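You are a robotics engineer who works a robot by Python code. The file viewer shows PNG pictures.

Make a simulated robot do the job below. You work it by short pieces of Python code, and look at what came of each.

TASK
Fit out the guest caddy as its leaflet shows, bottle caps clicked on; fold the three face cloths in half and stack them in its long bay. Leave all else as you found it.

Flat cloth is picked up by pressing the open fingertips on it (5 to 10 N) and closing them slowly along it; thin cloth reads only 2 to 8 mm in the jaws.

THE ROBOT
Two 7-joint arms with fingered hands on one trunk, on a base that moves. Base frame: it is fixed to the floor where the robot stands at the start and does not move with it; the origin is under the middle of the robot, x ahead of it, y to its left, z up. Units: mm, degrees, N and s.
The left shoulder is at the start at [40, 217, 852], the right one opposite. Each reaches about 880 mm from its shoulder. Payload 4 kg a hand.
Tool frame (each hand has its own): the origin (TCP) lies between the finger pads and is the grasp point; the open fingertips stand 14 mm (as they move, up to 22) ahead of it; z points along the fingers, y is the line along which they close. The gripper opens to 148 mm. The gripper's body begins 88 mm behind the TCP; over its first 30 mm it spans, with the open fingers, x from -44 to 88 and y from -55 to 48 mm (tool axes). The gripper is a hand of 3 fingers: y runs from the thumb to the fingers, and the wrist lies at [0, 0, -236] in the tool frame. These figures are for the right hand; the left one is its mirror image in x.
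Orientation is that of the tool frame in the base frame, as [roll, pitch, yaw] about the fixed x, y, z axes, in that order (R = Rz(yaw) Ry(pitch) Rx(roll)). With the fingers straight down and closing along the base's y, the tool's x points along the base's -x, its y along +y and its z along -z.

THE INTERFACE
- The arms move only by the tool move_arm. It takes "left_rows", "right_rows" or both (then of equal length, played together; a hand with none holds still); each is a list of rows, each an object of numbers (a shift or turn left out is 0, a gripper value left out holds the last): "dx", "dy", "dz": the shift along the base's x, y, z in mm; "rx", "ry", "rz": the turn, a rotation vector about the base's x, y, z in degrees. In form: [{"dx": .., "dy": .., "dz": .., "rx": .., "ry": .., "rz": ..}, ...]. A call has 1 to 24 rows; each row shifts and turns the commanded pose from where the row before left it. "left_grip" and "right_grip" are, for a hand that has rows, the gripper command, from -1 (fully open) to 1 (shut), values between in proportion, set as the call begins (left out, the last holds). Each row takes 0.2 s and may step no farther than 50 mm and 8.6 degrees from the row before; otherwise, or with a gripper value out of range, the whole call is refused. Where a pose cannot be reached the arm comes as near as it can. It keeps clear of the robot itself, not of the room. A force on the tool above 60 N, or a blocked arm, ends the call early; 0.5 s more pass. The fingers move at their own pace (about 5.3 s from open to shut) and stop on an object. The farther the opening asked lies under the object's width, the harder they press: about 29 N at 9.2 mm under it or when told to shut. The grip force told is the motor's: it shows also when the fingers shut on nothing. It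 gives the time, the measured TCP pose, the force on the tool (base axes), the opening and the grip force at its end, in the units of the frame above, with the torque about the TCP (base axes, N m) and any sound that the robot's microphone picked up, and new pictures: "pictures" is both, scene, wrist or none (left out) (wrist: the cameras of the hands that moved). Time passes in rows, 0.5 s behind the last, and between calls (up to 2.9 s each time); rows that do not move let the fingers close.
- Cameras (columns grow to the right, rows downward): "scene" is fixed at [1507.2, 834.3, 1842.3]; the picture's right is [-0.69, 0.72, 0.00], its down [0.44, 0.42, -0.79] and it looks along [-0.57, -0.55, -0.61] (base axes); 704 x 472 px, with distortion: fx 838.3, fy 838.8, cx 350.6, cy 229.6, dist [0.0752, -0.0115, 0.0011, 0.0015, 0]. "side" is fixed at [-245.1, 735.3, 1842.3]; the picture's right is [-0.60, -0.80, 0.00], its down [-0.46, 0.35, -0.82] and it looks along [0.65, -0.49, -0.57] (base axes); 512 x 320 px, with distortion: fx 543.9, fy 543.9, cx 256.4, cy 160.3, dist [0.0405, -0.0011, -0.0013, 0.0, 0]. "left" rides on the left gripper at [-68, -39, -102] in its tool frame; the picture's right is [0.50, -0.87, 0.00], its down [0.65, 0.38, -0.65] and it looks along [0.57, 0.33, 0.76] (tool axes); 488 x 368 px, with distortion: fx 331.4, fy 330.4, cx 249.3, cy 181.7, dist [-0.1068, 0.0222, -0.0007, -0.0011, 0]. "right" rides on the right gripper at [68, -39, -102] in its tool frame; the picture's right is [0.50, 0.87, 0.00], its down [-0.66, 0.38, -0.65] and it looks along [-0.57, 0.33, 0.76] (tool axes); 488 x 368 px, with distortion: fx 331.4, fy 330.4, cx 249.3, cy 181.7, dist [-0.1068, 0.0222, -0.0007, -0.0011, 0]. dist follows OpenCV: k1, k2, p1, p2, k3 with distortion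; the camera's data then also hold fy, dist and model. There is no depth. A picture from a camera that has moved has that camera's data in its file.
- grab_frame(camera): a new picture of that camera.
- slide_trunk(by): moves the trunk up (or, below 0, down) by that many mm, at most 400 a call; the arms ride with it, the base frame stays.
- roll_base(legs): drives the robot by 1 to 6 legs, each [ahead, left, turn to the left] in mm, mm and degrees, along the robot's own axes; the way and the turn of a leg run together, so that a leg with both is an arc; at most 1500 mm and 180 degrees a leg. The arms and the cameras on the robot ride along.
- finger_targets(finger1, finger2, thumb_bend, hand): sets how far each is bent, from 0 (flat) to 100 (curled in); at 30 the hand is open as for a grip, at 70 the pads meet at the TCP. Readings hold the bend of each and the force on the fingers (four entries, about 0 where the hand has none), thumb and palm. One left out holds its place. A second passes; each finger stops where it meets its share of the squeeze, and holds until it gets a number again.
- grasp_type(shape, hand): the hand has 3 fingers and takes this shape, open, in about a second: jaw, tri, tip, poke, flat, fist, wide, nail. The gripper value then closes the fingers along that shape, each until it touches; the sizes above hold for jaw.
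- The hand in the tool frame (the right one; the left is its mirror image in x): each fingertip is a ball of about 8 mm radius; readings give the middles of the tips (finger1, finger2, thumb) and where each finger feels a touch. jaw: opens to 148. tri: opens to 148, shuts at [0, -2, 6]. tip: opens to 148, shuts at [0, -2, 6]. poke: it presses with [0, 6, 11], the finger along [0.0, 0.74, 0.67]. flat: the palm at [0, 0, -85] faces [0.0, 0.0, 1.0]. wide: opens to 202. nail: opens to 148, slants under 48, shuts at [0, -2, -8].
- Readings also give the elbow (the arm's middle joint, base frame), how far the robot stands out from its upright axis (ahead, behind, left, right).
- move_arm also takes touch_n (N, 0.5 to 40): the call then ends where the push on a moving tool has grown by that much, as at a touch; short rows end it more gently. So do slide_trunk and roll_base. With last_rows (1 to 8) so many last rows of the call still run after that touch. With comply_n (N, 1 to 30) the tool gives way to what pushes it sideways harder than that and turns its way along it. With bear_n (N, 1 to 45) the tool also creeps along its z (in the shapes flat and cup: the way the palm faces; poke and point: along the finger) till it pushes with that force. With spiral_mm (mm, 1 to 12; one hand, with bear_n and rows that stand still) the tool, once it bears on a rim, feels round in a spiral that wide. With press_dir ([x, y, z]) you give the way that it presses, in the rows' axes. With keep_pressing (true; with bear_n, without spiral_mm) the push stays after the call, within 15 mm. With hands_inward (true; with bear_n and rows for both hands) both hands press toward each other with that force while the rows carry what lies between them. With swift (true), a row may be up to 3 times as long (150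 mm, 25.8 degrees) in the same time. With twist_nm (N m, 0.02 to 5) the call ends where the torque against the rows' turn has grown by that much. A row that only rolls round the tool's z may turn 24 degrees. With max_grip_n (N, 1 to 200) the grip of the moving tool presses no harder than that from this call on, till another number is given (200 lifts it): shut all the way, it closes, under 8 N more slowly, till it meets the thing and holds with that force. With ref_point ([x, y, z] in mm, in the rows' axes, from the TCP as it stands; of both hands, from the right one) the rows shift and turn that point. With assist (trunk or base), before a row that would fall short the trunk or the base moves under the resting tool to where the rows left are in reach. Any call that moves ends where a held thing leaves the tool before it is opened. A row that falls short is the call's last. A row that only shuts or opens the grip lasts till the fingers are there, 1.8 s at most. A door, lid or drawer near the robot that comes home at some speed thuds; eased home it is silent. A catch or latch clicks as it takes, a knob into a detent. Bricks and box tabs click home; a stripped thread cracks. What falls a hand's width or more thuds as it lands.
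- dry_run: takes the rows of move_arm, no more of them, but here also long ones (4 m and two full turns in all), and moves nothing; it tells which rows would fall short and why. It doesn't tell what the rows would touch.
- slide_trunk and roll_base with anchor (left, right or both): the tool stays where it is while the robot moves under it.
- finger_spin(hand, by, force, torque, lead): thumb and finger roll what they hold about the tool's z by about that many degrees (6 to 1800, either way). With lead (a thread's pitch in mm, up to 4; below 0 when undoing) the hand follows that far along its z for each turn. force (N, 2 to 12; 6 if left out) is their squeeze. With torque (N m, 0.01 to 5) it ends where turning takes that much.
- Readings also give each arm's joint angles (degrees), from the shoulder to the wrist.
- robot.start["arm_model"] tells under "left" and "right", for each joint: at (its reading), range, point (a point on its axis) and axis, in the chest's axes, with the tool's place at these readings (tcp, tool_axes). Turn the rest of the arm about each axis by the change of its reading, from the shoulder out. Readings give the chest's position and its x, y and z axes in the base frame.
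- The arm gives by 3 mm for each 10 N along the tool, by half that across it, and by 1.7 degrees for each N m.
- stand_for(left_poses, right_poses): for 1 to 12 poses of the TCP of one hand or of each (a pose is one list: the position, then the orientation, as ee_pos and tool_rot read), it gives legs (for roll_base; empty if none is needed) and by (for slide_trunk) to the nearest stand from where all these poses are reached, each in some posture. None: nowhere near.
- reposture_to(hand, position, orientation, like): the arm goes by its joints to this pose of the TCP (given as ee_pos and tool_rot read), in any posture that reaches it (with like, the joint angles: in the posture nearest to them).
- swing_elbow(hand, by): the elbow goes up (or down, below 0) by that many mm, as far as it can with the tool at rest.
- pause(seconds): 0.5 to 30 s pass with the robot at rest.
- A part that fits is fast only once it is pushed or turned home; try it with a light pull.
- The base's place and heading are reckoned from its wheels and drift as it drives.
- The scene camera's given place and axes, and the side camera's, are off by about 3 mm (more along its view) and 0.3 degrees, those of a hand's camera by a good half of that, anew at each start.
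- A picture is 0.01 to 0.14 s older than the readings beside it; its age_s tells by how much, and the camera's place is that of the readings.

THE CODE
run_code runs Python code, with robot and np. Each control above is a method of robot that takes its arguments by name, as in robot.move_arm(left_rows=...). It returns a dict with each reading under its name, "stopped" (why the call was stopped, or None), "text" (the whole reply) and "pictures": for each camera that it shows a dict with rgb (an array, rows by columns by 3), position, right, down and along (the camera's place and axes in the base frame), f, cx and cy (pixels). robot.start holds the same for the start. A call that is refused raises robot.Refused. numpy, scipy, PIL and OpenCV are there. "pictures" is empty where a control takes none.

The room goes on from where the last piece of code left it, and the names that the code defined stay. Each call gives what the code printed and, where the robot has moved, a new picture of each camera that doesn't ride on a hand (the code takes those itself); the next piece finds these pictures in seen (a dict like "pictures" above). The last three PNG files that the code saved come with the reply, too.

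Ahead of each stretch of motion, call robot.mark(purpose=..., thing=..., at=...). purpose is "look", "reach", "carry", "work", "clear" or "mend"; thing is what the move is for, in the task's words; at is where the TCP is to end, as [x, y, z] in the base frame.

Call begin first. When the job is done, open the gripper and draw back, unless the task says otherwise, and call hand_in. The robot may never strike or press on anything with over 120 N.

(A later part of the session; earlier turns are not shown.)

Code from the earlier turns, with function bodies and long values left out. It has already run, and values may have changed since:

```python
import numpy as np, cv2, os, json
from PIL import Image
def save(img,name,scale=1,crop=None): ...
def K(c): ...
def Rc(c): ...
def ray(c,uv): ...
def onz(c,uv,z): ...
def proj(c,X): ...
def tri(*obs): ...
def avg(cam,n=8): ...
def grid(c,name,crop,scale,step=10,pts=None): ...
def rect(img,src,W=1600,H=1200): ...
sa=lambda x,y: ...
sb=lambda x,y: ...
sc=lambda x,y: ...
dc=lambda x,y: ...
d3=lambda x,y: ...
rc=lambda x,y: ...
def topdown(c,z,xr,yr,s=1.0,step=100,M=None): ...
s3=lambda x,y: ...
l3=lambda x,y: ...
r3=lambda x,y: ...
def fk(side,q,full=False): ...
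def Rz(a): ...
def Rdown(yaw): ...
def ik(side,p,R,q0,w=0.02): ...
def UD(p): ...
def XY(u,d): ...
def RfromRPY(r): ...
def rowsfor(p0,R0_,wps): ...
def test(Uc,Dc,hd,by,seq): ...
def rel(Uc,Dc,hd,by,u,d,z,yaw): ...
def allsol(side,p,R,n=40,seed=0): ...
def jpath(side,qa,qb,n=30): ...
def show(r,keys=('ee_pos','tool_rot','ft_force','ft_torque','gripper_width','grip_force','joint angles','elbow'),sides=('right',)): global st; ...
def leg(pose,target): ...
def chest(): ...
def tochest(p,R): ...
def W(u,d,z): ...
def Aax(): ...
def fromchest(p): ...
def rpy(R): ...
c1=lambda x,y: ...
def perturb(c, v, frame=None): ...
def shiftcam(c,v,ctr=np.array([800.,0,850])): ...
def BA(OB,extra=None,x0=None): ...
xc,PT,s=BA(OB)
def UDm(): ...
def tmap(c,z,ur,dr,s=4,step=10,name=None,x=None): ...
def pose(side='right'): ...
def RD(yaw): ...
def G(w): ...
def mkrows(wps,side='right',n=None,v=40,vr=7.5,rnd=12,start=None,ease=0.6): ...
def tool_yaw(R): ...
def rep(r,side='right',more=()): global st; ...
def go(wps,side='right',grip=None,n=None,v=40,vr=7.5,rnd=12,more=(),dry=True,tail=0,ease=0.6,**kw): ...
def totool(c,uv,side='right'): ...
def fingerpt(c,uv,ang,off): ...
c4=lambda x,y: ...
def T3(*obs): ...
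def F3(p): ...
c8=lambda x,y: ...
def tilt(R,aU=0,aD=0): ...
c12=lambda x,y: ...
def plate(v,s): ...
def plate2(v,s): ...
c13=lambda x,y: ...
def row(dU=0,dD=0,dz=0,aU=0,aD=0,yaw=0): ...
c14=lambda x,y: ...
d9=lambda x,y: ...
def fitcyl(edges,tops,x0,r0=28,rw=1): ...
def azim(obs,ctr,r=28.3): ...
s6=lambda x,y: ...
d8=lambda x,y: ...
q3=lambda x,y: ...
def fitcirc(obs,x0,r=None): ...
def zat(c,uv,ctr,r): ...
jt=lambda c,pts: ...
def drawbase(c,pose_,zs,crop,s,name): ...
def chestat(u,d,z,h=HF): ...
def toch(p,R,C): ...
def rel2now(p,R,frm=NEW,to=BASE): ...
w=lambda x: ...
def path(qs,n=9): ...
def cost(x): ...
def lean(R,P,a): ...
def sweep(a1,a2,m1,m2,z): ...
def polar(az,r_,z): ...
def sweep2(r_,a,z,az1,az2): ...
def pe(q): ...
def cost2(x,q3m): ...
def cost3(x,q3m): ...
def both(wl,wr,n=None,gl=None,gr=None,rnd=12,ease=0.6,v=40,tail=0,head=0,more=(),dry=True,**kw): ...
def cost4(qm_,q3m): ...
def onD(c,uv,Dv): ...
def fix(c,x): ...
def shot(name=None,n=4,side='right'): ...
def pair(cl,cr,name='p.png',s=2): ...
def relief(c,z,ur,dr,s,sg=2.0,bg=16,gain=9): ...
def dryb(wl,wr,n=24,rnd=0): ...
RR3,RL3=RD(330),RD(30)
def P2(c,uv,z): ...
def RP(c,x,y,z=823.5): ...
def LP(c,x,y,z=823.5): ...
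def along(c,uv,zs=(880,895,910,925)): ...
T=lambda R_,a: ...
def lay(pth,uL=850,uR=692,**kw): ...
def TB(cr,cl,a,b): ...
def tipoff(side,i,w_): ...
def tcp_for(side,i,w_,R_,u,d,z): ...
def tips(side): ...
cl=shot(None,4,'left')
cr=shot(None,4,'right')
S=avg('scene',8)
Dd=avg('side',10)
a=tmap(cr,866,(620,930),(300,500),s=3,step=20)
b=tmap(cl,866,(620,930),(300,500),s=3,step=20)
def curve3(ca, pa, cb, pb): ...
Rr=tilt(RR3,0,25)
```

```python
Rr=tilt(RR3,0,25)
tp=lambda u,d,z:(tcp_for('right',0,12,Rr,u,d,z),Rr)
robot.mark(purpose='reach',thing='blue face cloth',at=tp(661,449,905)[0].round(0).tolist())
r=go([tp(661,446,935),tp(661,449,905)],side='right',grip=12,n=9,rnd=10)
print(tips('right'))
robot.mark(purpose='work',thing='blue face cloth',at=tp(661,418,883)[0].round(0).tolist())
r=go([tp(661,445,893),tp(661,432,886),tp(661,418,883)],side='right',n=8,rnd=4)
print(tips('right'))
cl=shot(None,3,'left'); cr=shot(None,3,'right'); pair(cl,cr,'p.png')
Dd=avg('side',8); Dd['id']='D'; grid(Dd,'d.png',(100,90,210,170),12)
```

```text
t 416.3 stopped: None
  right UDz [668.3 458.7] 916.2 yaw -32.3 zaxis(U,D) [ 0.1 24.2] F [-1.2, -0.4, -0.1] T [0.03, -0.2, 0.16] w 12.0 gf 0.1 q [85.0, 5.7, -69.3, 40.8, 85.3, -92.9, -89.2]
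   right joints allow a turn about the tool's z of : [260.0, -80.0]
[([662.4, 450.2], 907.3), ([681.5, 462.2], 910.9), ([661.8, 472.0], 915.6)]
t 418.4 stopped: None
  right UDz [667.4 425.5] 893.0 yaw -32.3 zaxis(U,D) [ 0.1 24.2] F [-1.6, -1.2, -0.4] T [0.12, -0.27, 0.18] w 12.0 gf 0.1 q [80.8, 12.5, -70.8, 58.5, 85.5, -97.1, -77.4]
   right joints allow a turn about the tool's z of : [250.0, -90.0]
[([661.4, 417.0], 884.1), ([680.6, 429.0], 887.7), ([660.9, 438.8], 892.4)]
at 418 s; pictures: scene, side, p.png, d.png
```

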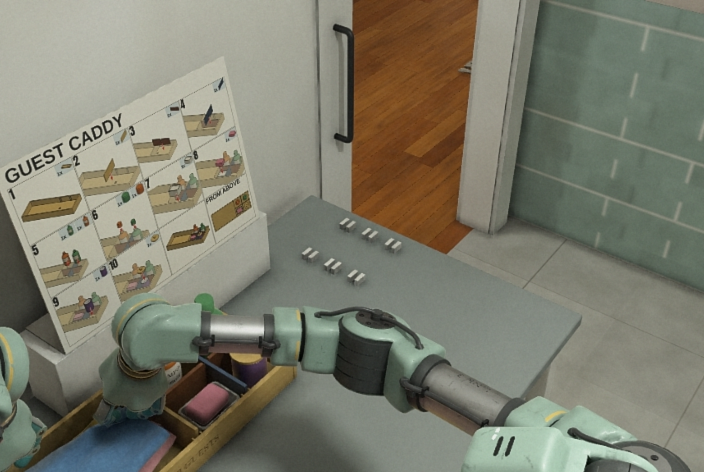

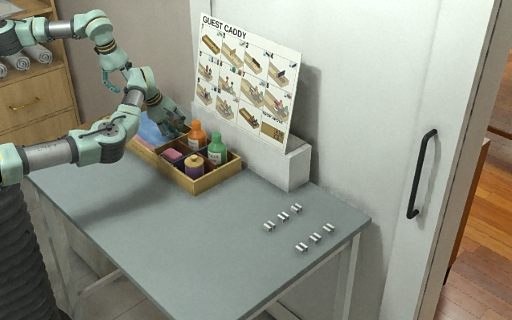

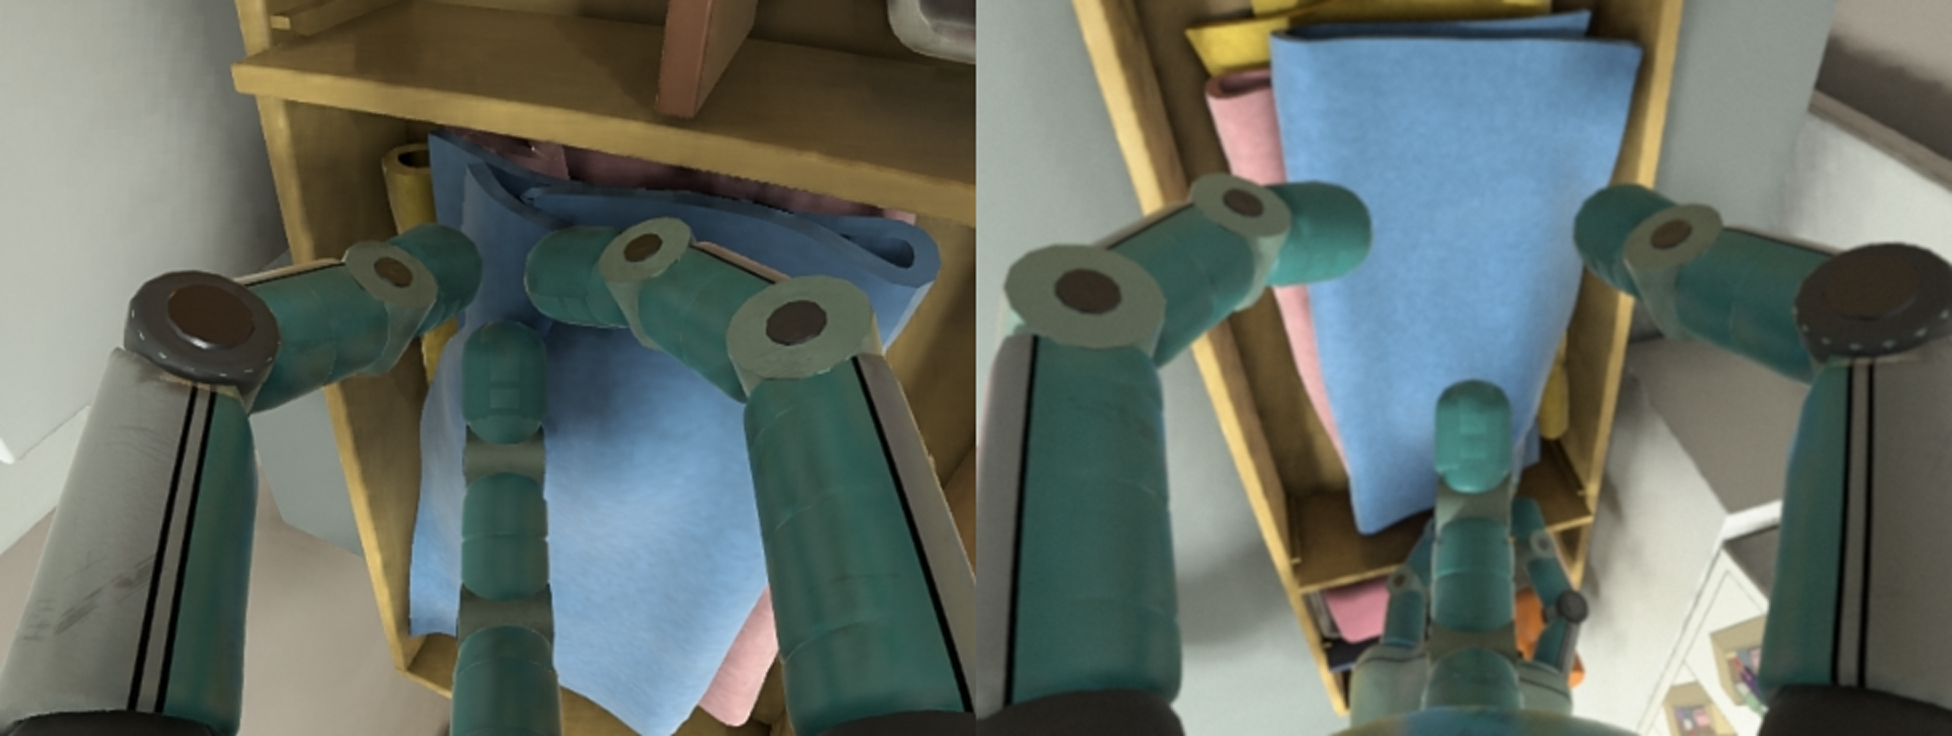

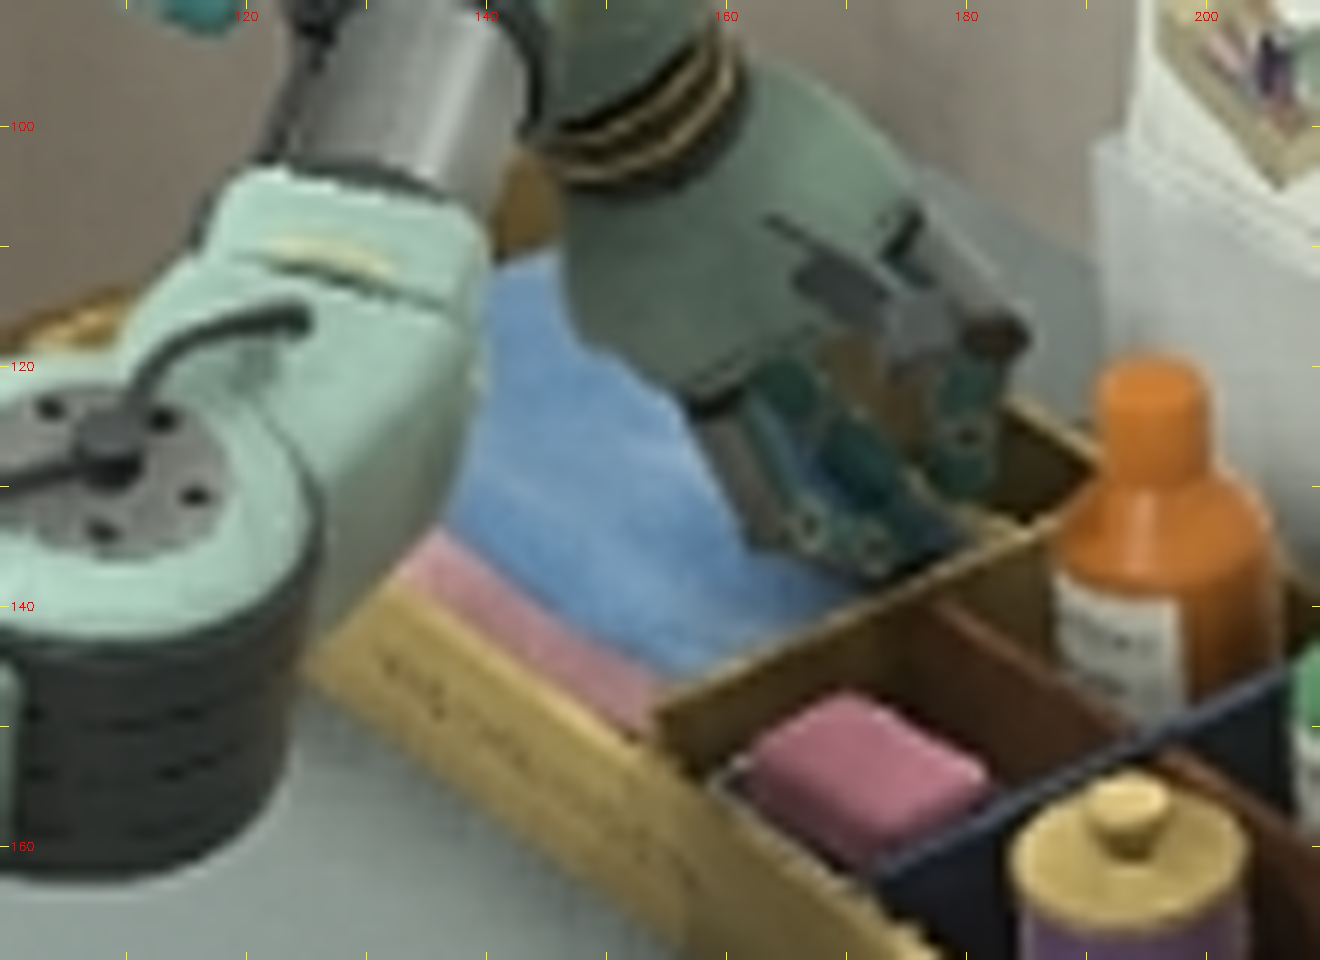

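```python
grid(cr,'r0.png',(190,50,480,170),6)
p,R=pose('right')
robot.mark(purpose='clear',thing='blue face cloth',at=W(668,385,990).round(0).tolist())
r=go([(p+[0,0,35],R),(W(668,385,990),tilt(RR3,0,16))],side='right',grip=46,n=8,rnd=10)
cl=shot(None,4,'left'); cr=shot(None,4,'right'); pair(cl,cr,'p.png')
S=avg('scene',8); S['id']='S'; grid(S,'s.png',(30,370,210,472),8)
grid(cr,'r.png',(170,0,370,80),9)
```

```text
t 420.5 stopped: None
  right UDz [667.5 385.1] 990.2 yaw -31.1 zaxis(U,D) [-0.1 15.8] F [-0.7, -1.0, -0.6] T [0.11, -0.11, 0.07] w 45.2 gf 0.1 q [91.2, 11.9, -69.4, 57.6, 108.0, -118.6, -67.7]
   right joints allow a turn about the tool's z of : [250.0, -100.0]
at 421 s; pictures: scene, side, p.png, s.png, r.png
```

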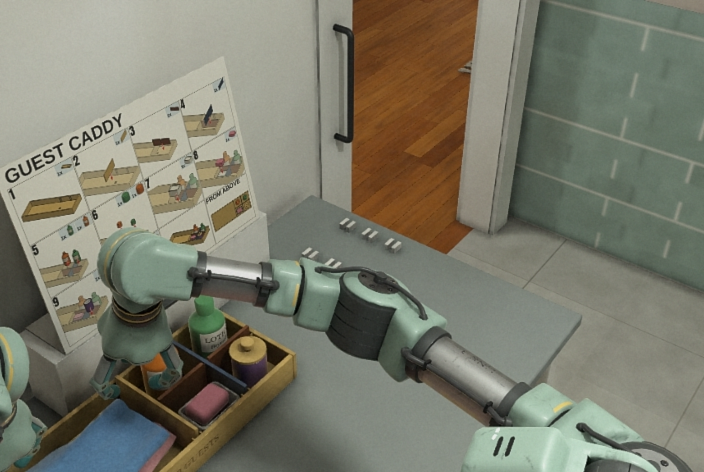

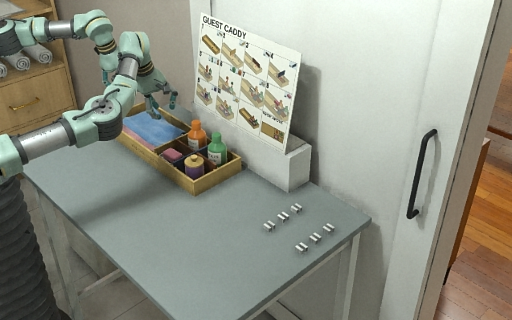

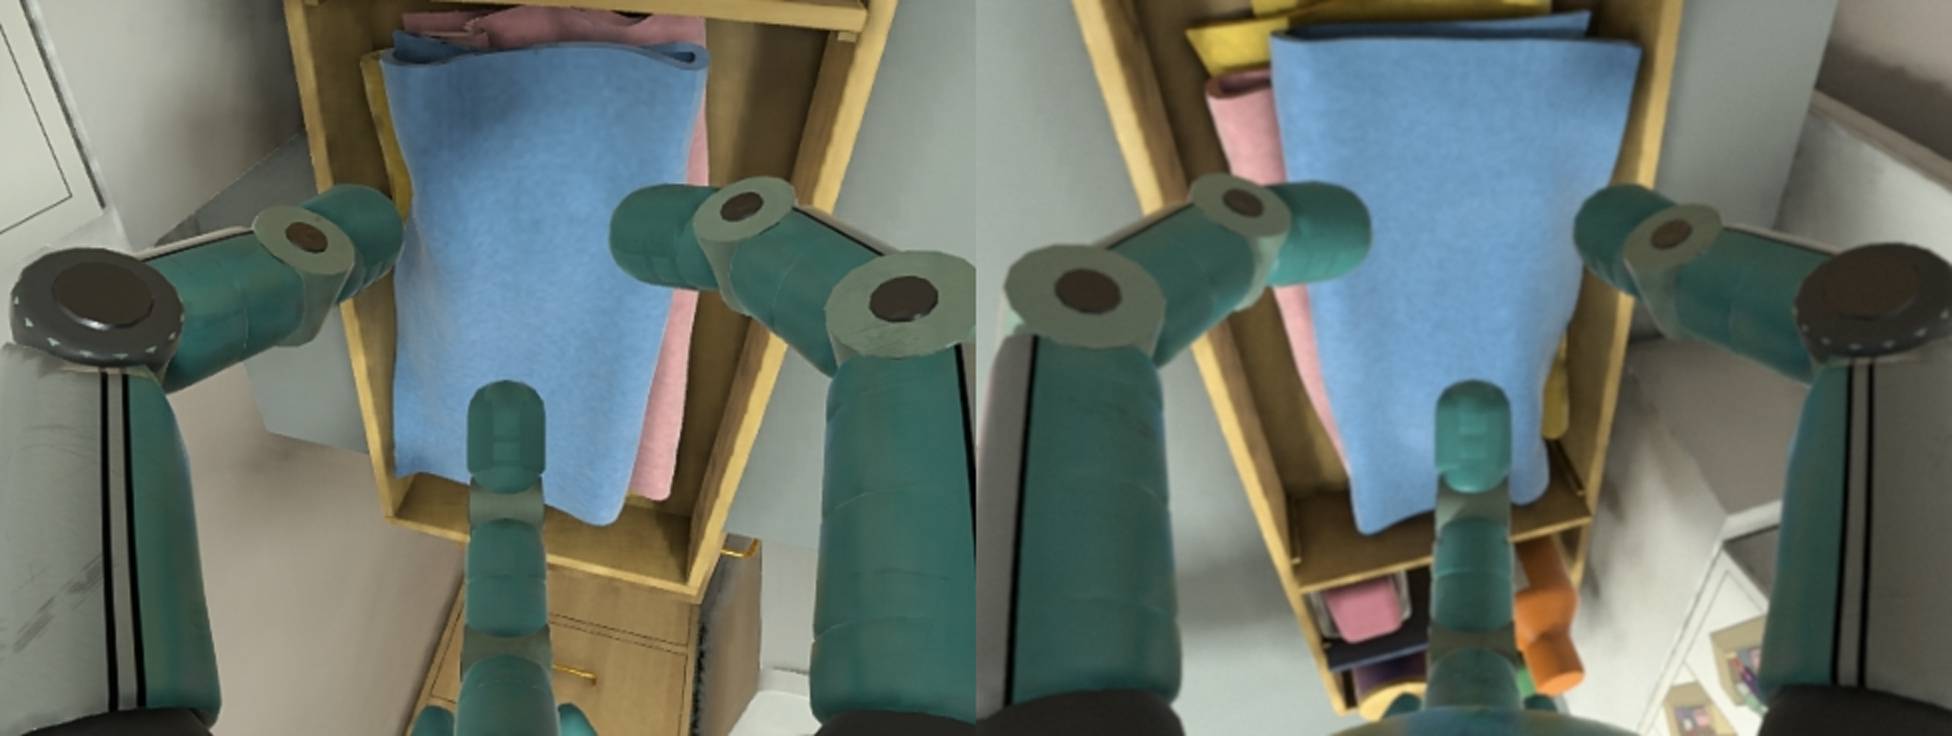

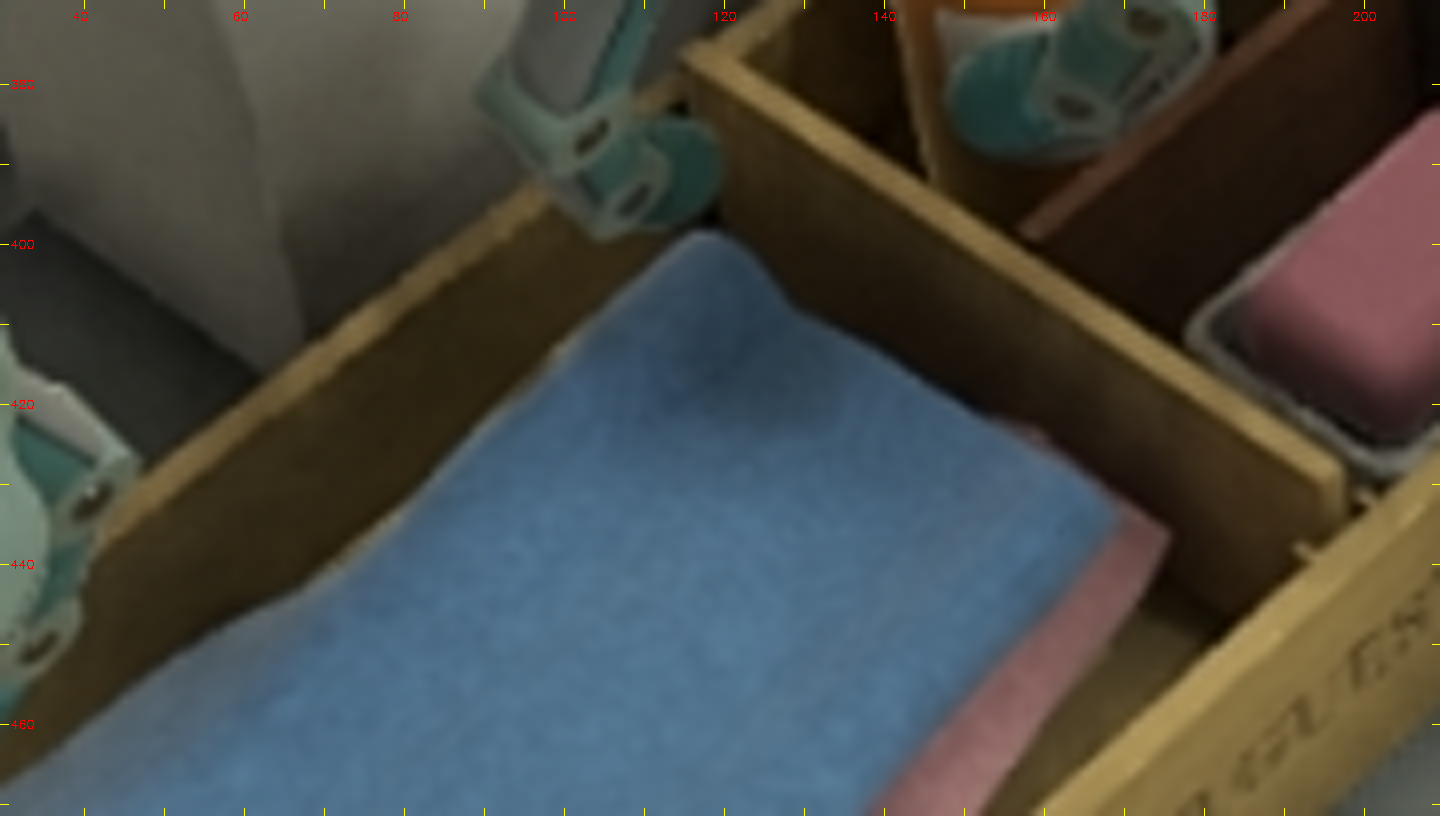

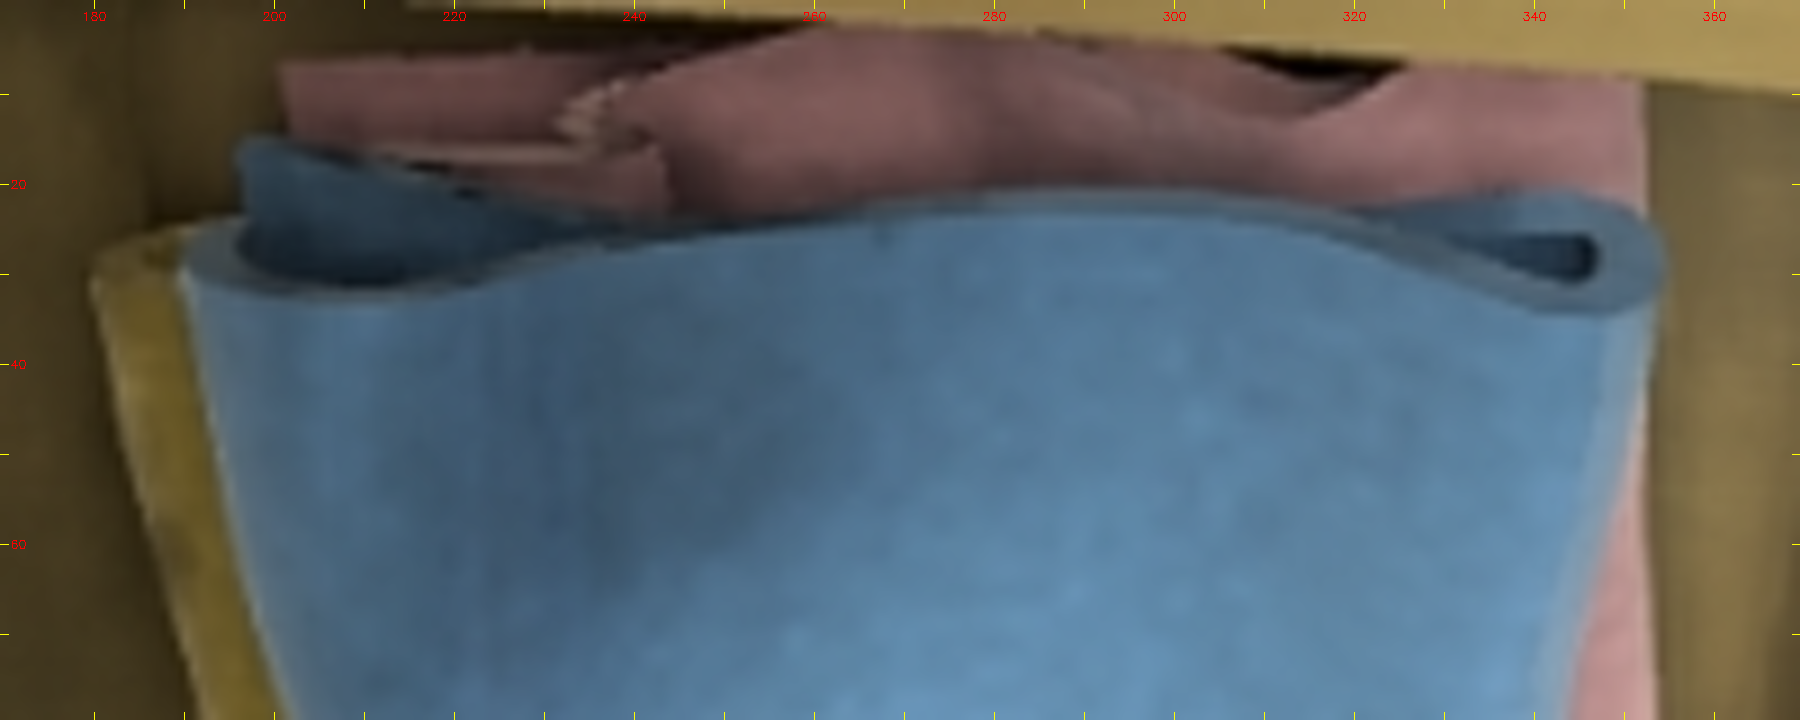

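```python
robot.mark(purpose='clear',thing='guest caddy',at=W(590,110,1030).round(0).tolist())
r=both([(W(940,110,1030),RL3)],[(W(590,110,1030),RR3)],n=15,gl=148,gr=148,tail=2)
S=avg('scene',10); S['id']='S'; Dd=avg('side',12); Dd['id']='D'
grid(S,'s.png',(0,40,340,472),3); grid(Dd,'d.png',(90,0,320,210),6)
cl=shot(None,4,'left'); cr=shot(None,4,'right'); pair(cl,cr,'p.png')
```

```text
t 424.5 stopped: None
  left UDz [940.9 109.9] 1030.0 yaw 30.1 zaxis(U,D) [0.1 0.1] F [-0.9, 0.0, 0.5] T [0.0, -0.15, 0.0] w 148.0 gf 0.0 q [110.2, 41.2, -87.7, 116.5, -110.4, 119.7, 65.9]
  right UDz [590.3 109.1] 1030.8 yaw -30.1 zaxis(U,D) [ 0.1 -0. ] F [-0.4, -0.7, 0.2] T [0.1, -0.07, 0.02] w 146.8 gf 0.0 q [108.4, 41.7, -85.1, 116.8, 152.2, -122.2, -30.2]
   left_mean force : [-0.61, 0.53, 0.33]
   right_mean force : [-0.23, -0.63, 0.32]
   left joints allow a turn about the tool's z of : [240.0, -130.0]
   right joints allow a turn about the tool's z of : [250.0, -160.0]
at 425 s; pictures: scene, side, s.png, d.png, p.png
```

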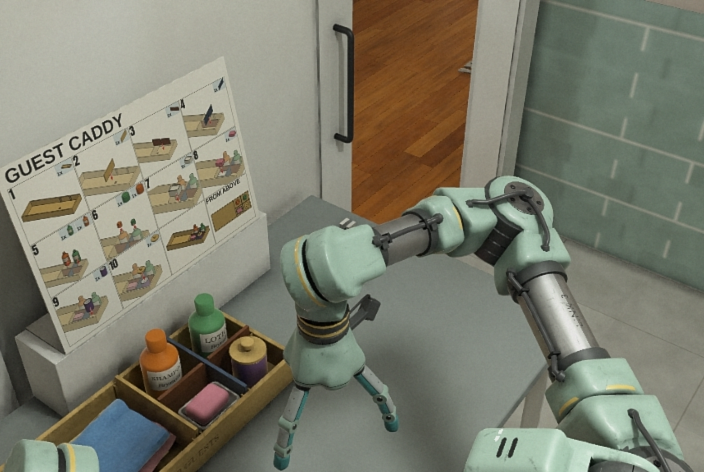

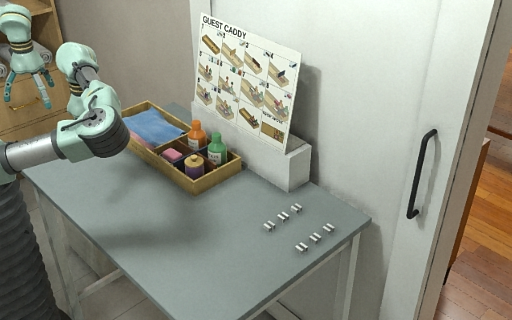

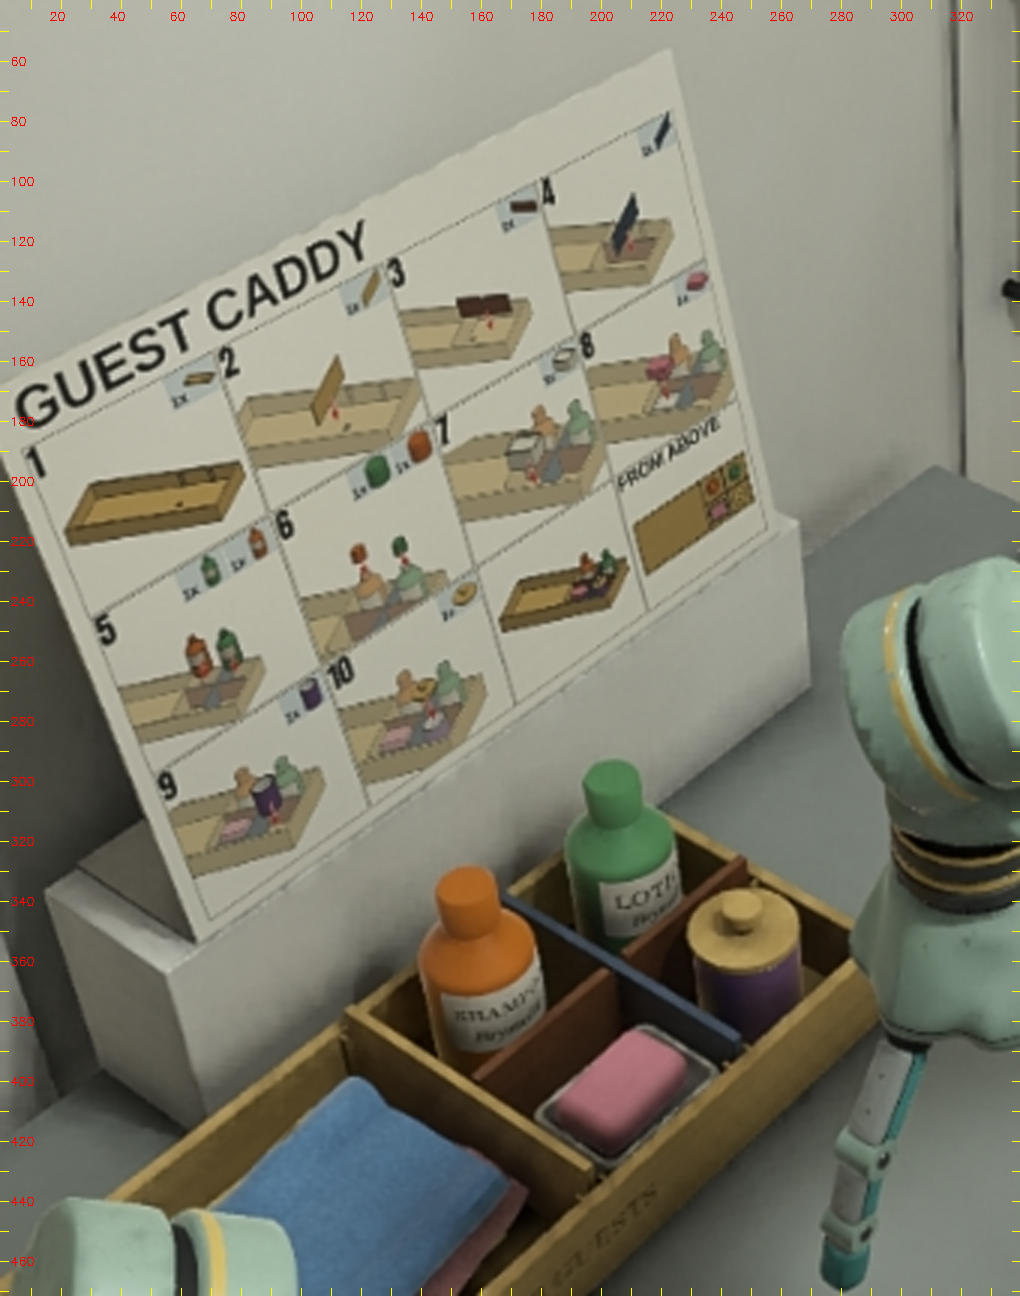

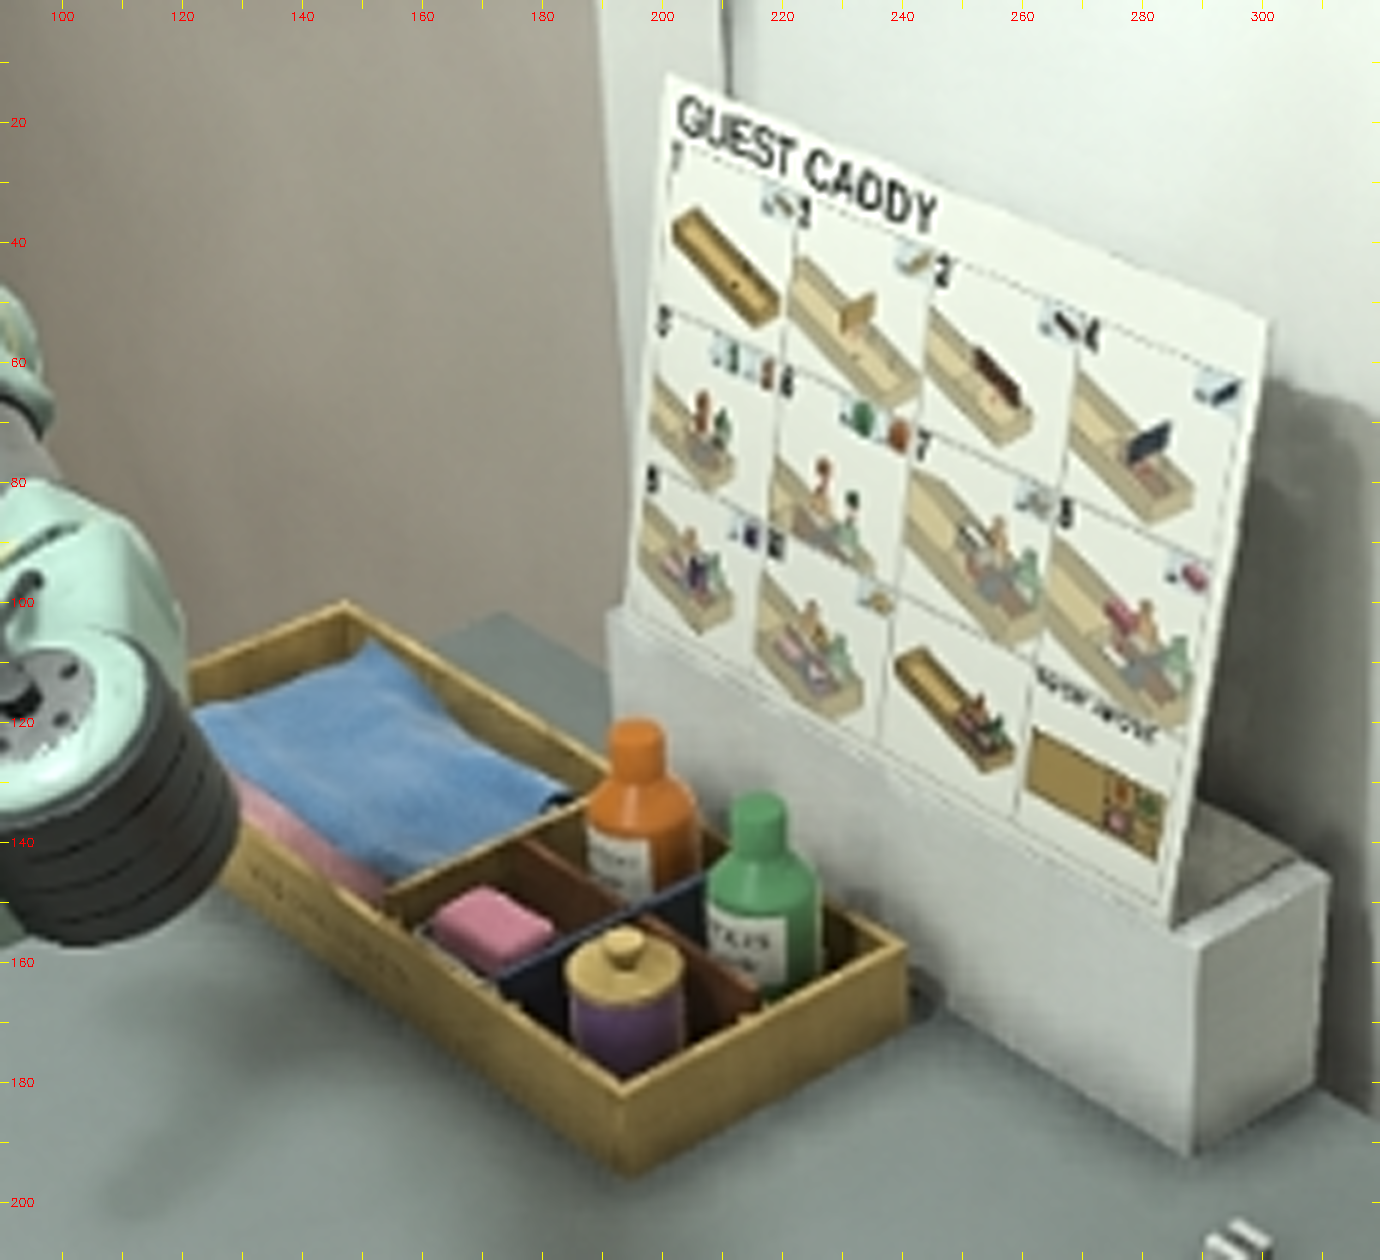

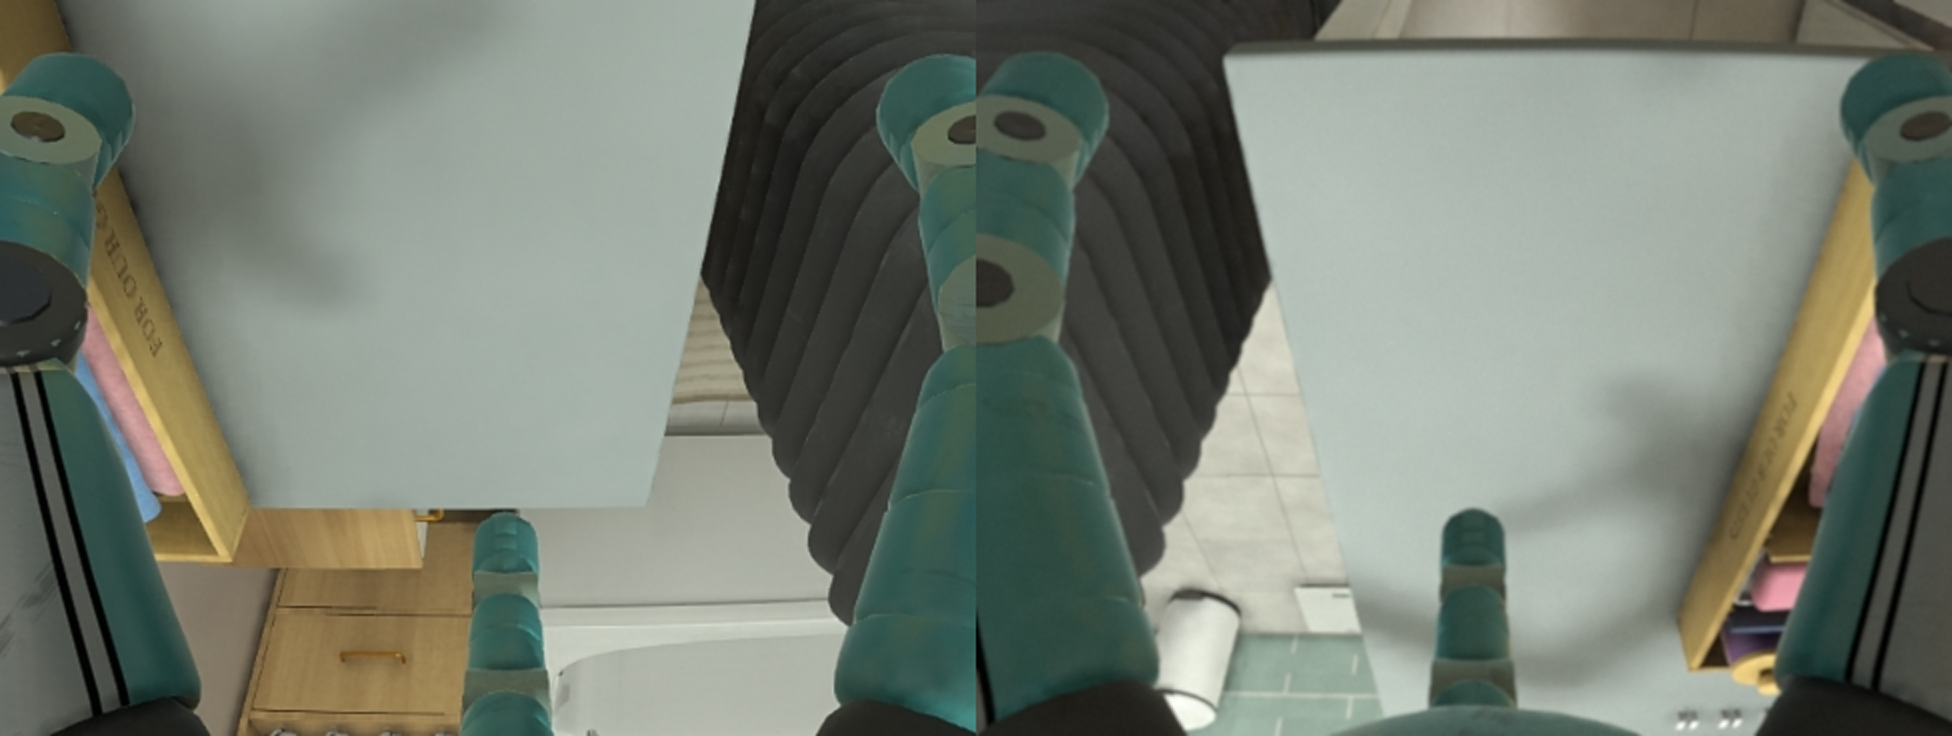

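```python
s0=robot.start['pictures'] if 'pictures' in robot.start else None
print(type(s0), list(s0) if s0 else [k for k in robot.start if 'cam' in k or 'pic' in k])
A=np.hstack([s0['scene']['rgb'],S['rgb']]); B=np.hstack([s0['side']['rgb'],Dd['rgb']])
Image.fromarray(cv2.resize(A,None,fx=1.4,fy=1.4,interpolation=cv2.INTER_CUBIC)).save('a.png')
Image.fromarray(cv2.resize(B,None,fx=1.9,fy=1.9,interpolation=cv2.INTER_CUBIC)).save('b.png')
Image.fromarray(cv2.resize((0.5*s0['side']['rgb']+0.5*Dd['rgb']).astype(np.uint8),None,fx=3,fy=3,interpolation=cv2.INTER_CUBIC)).save('c.png')
```

```text
<class 'dict'> ['scene', 'right', 'left', 'side']
at 425 s; pictures: a.png, b.png, c.png
```

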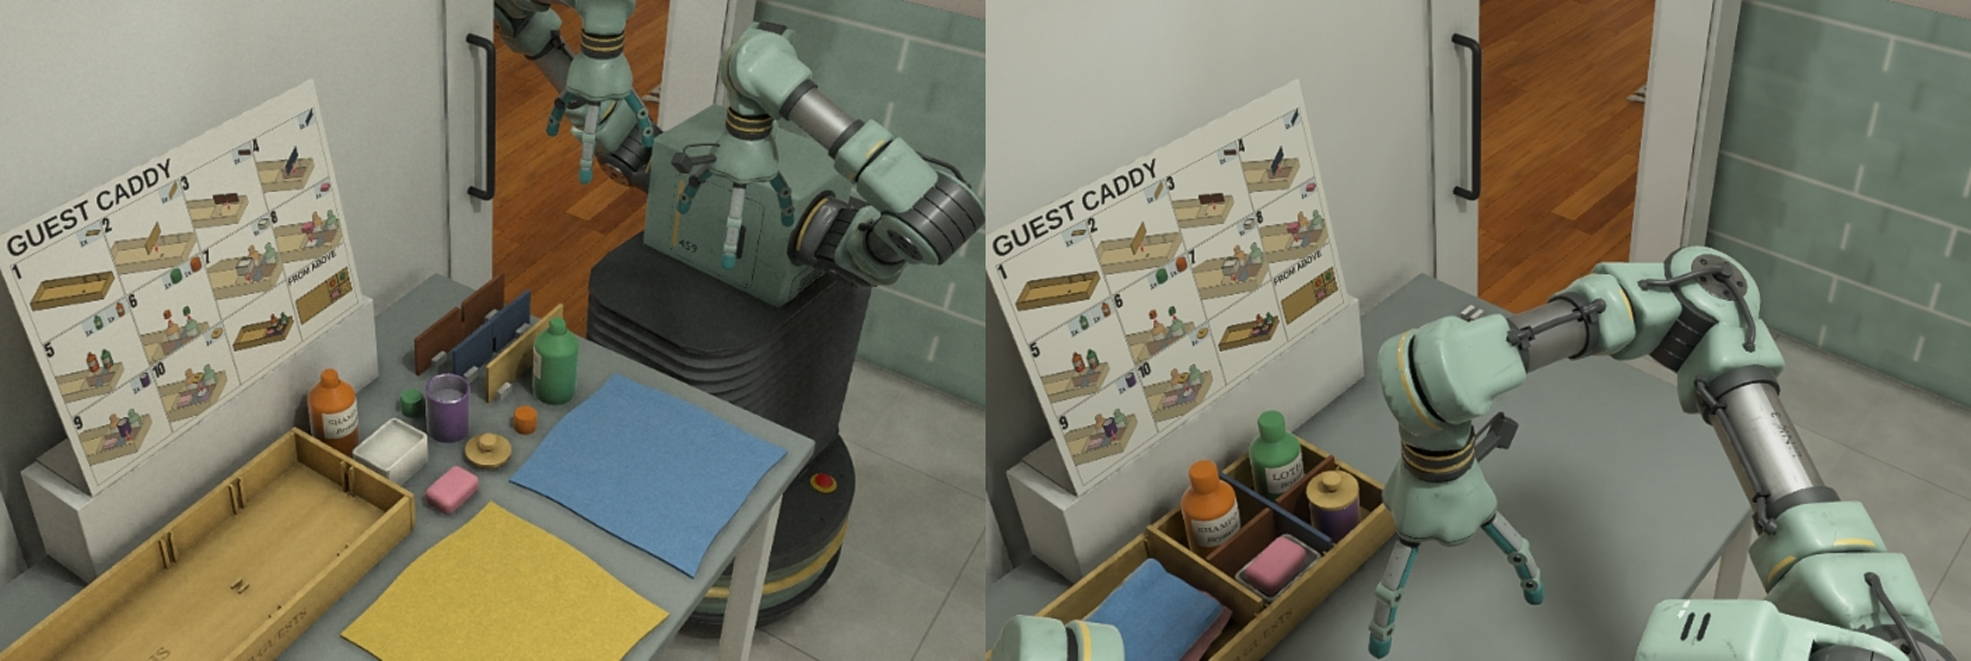

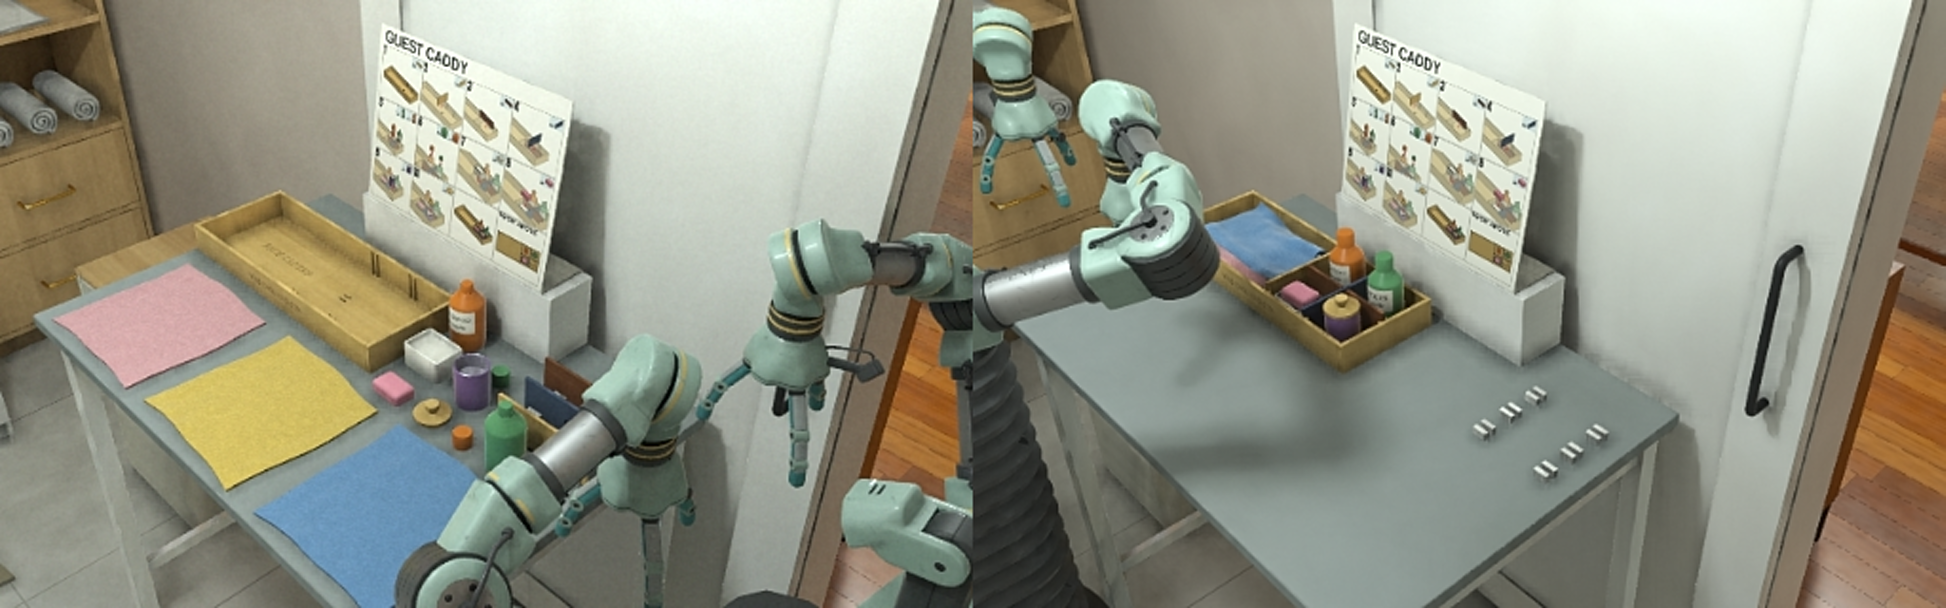

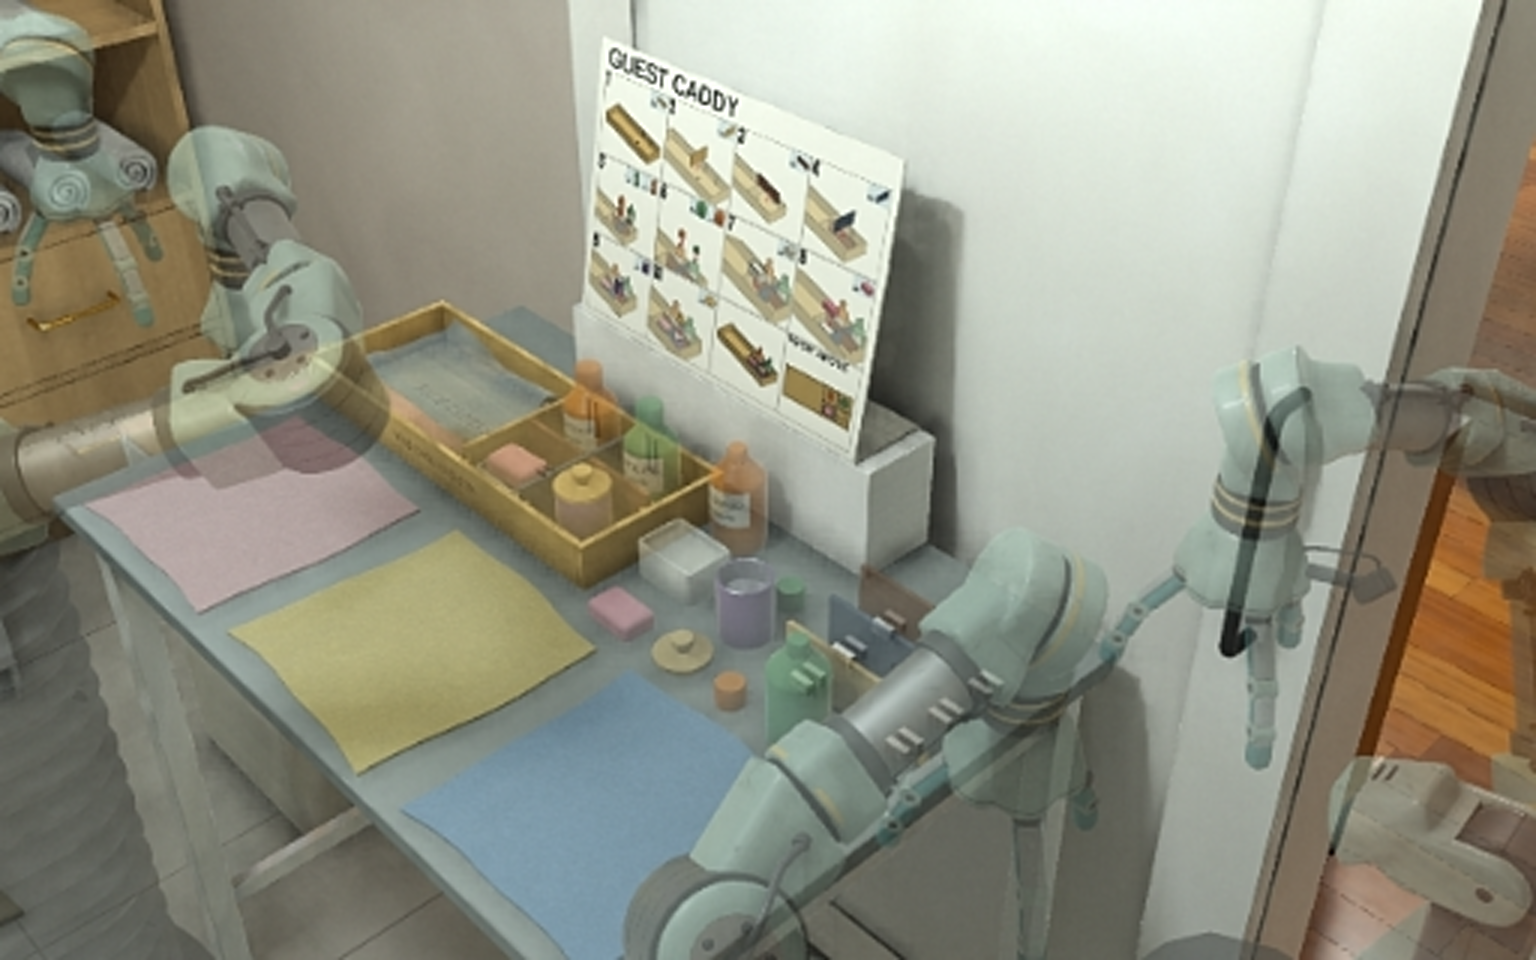

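Request:
hand_in()

```text
Handed in.
```

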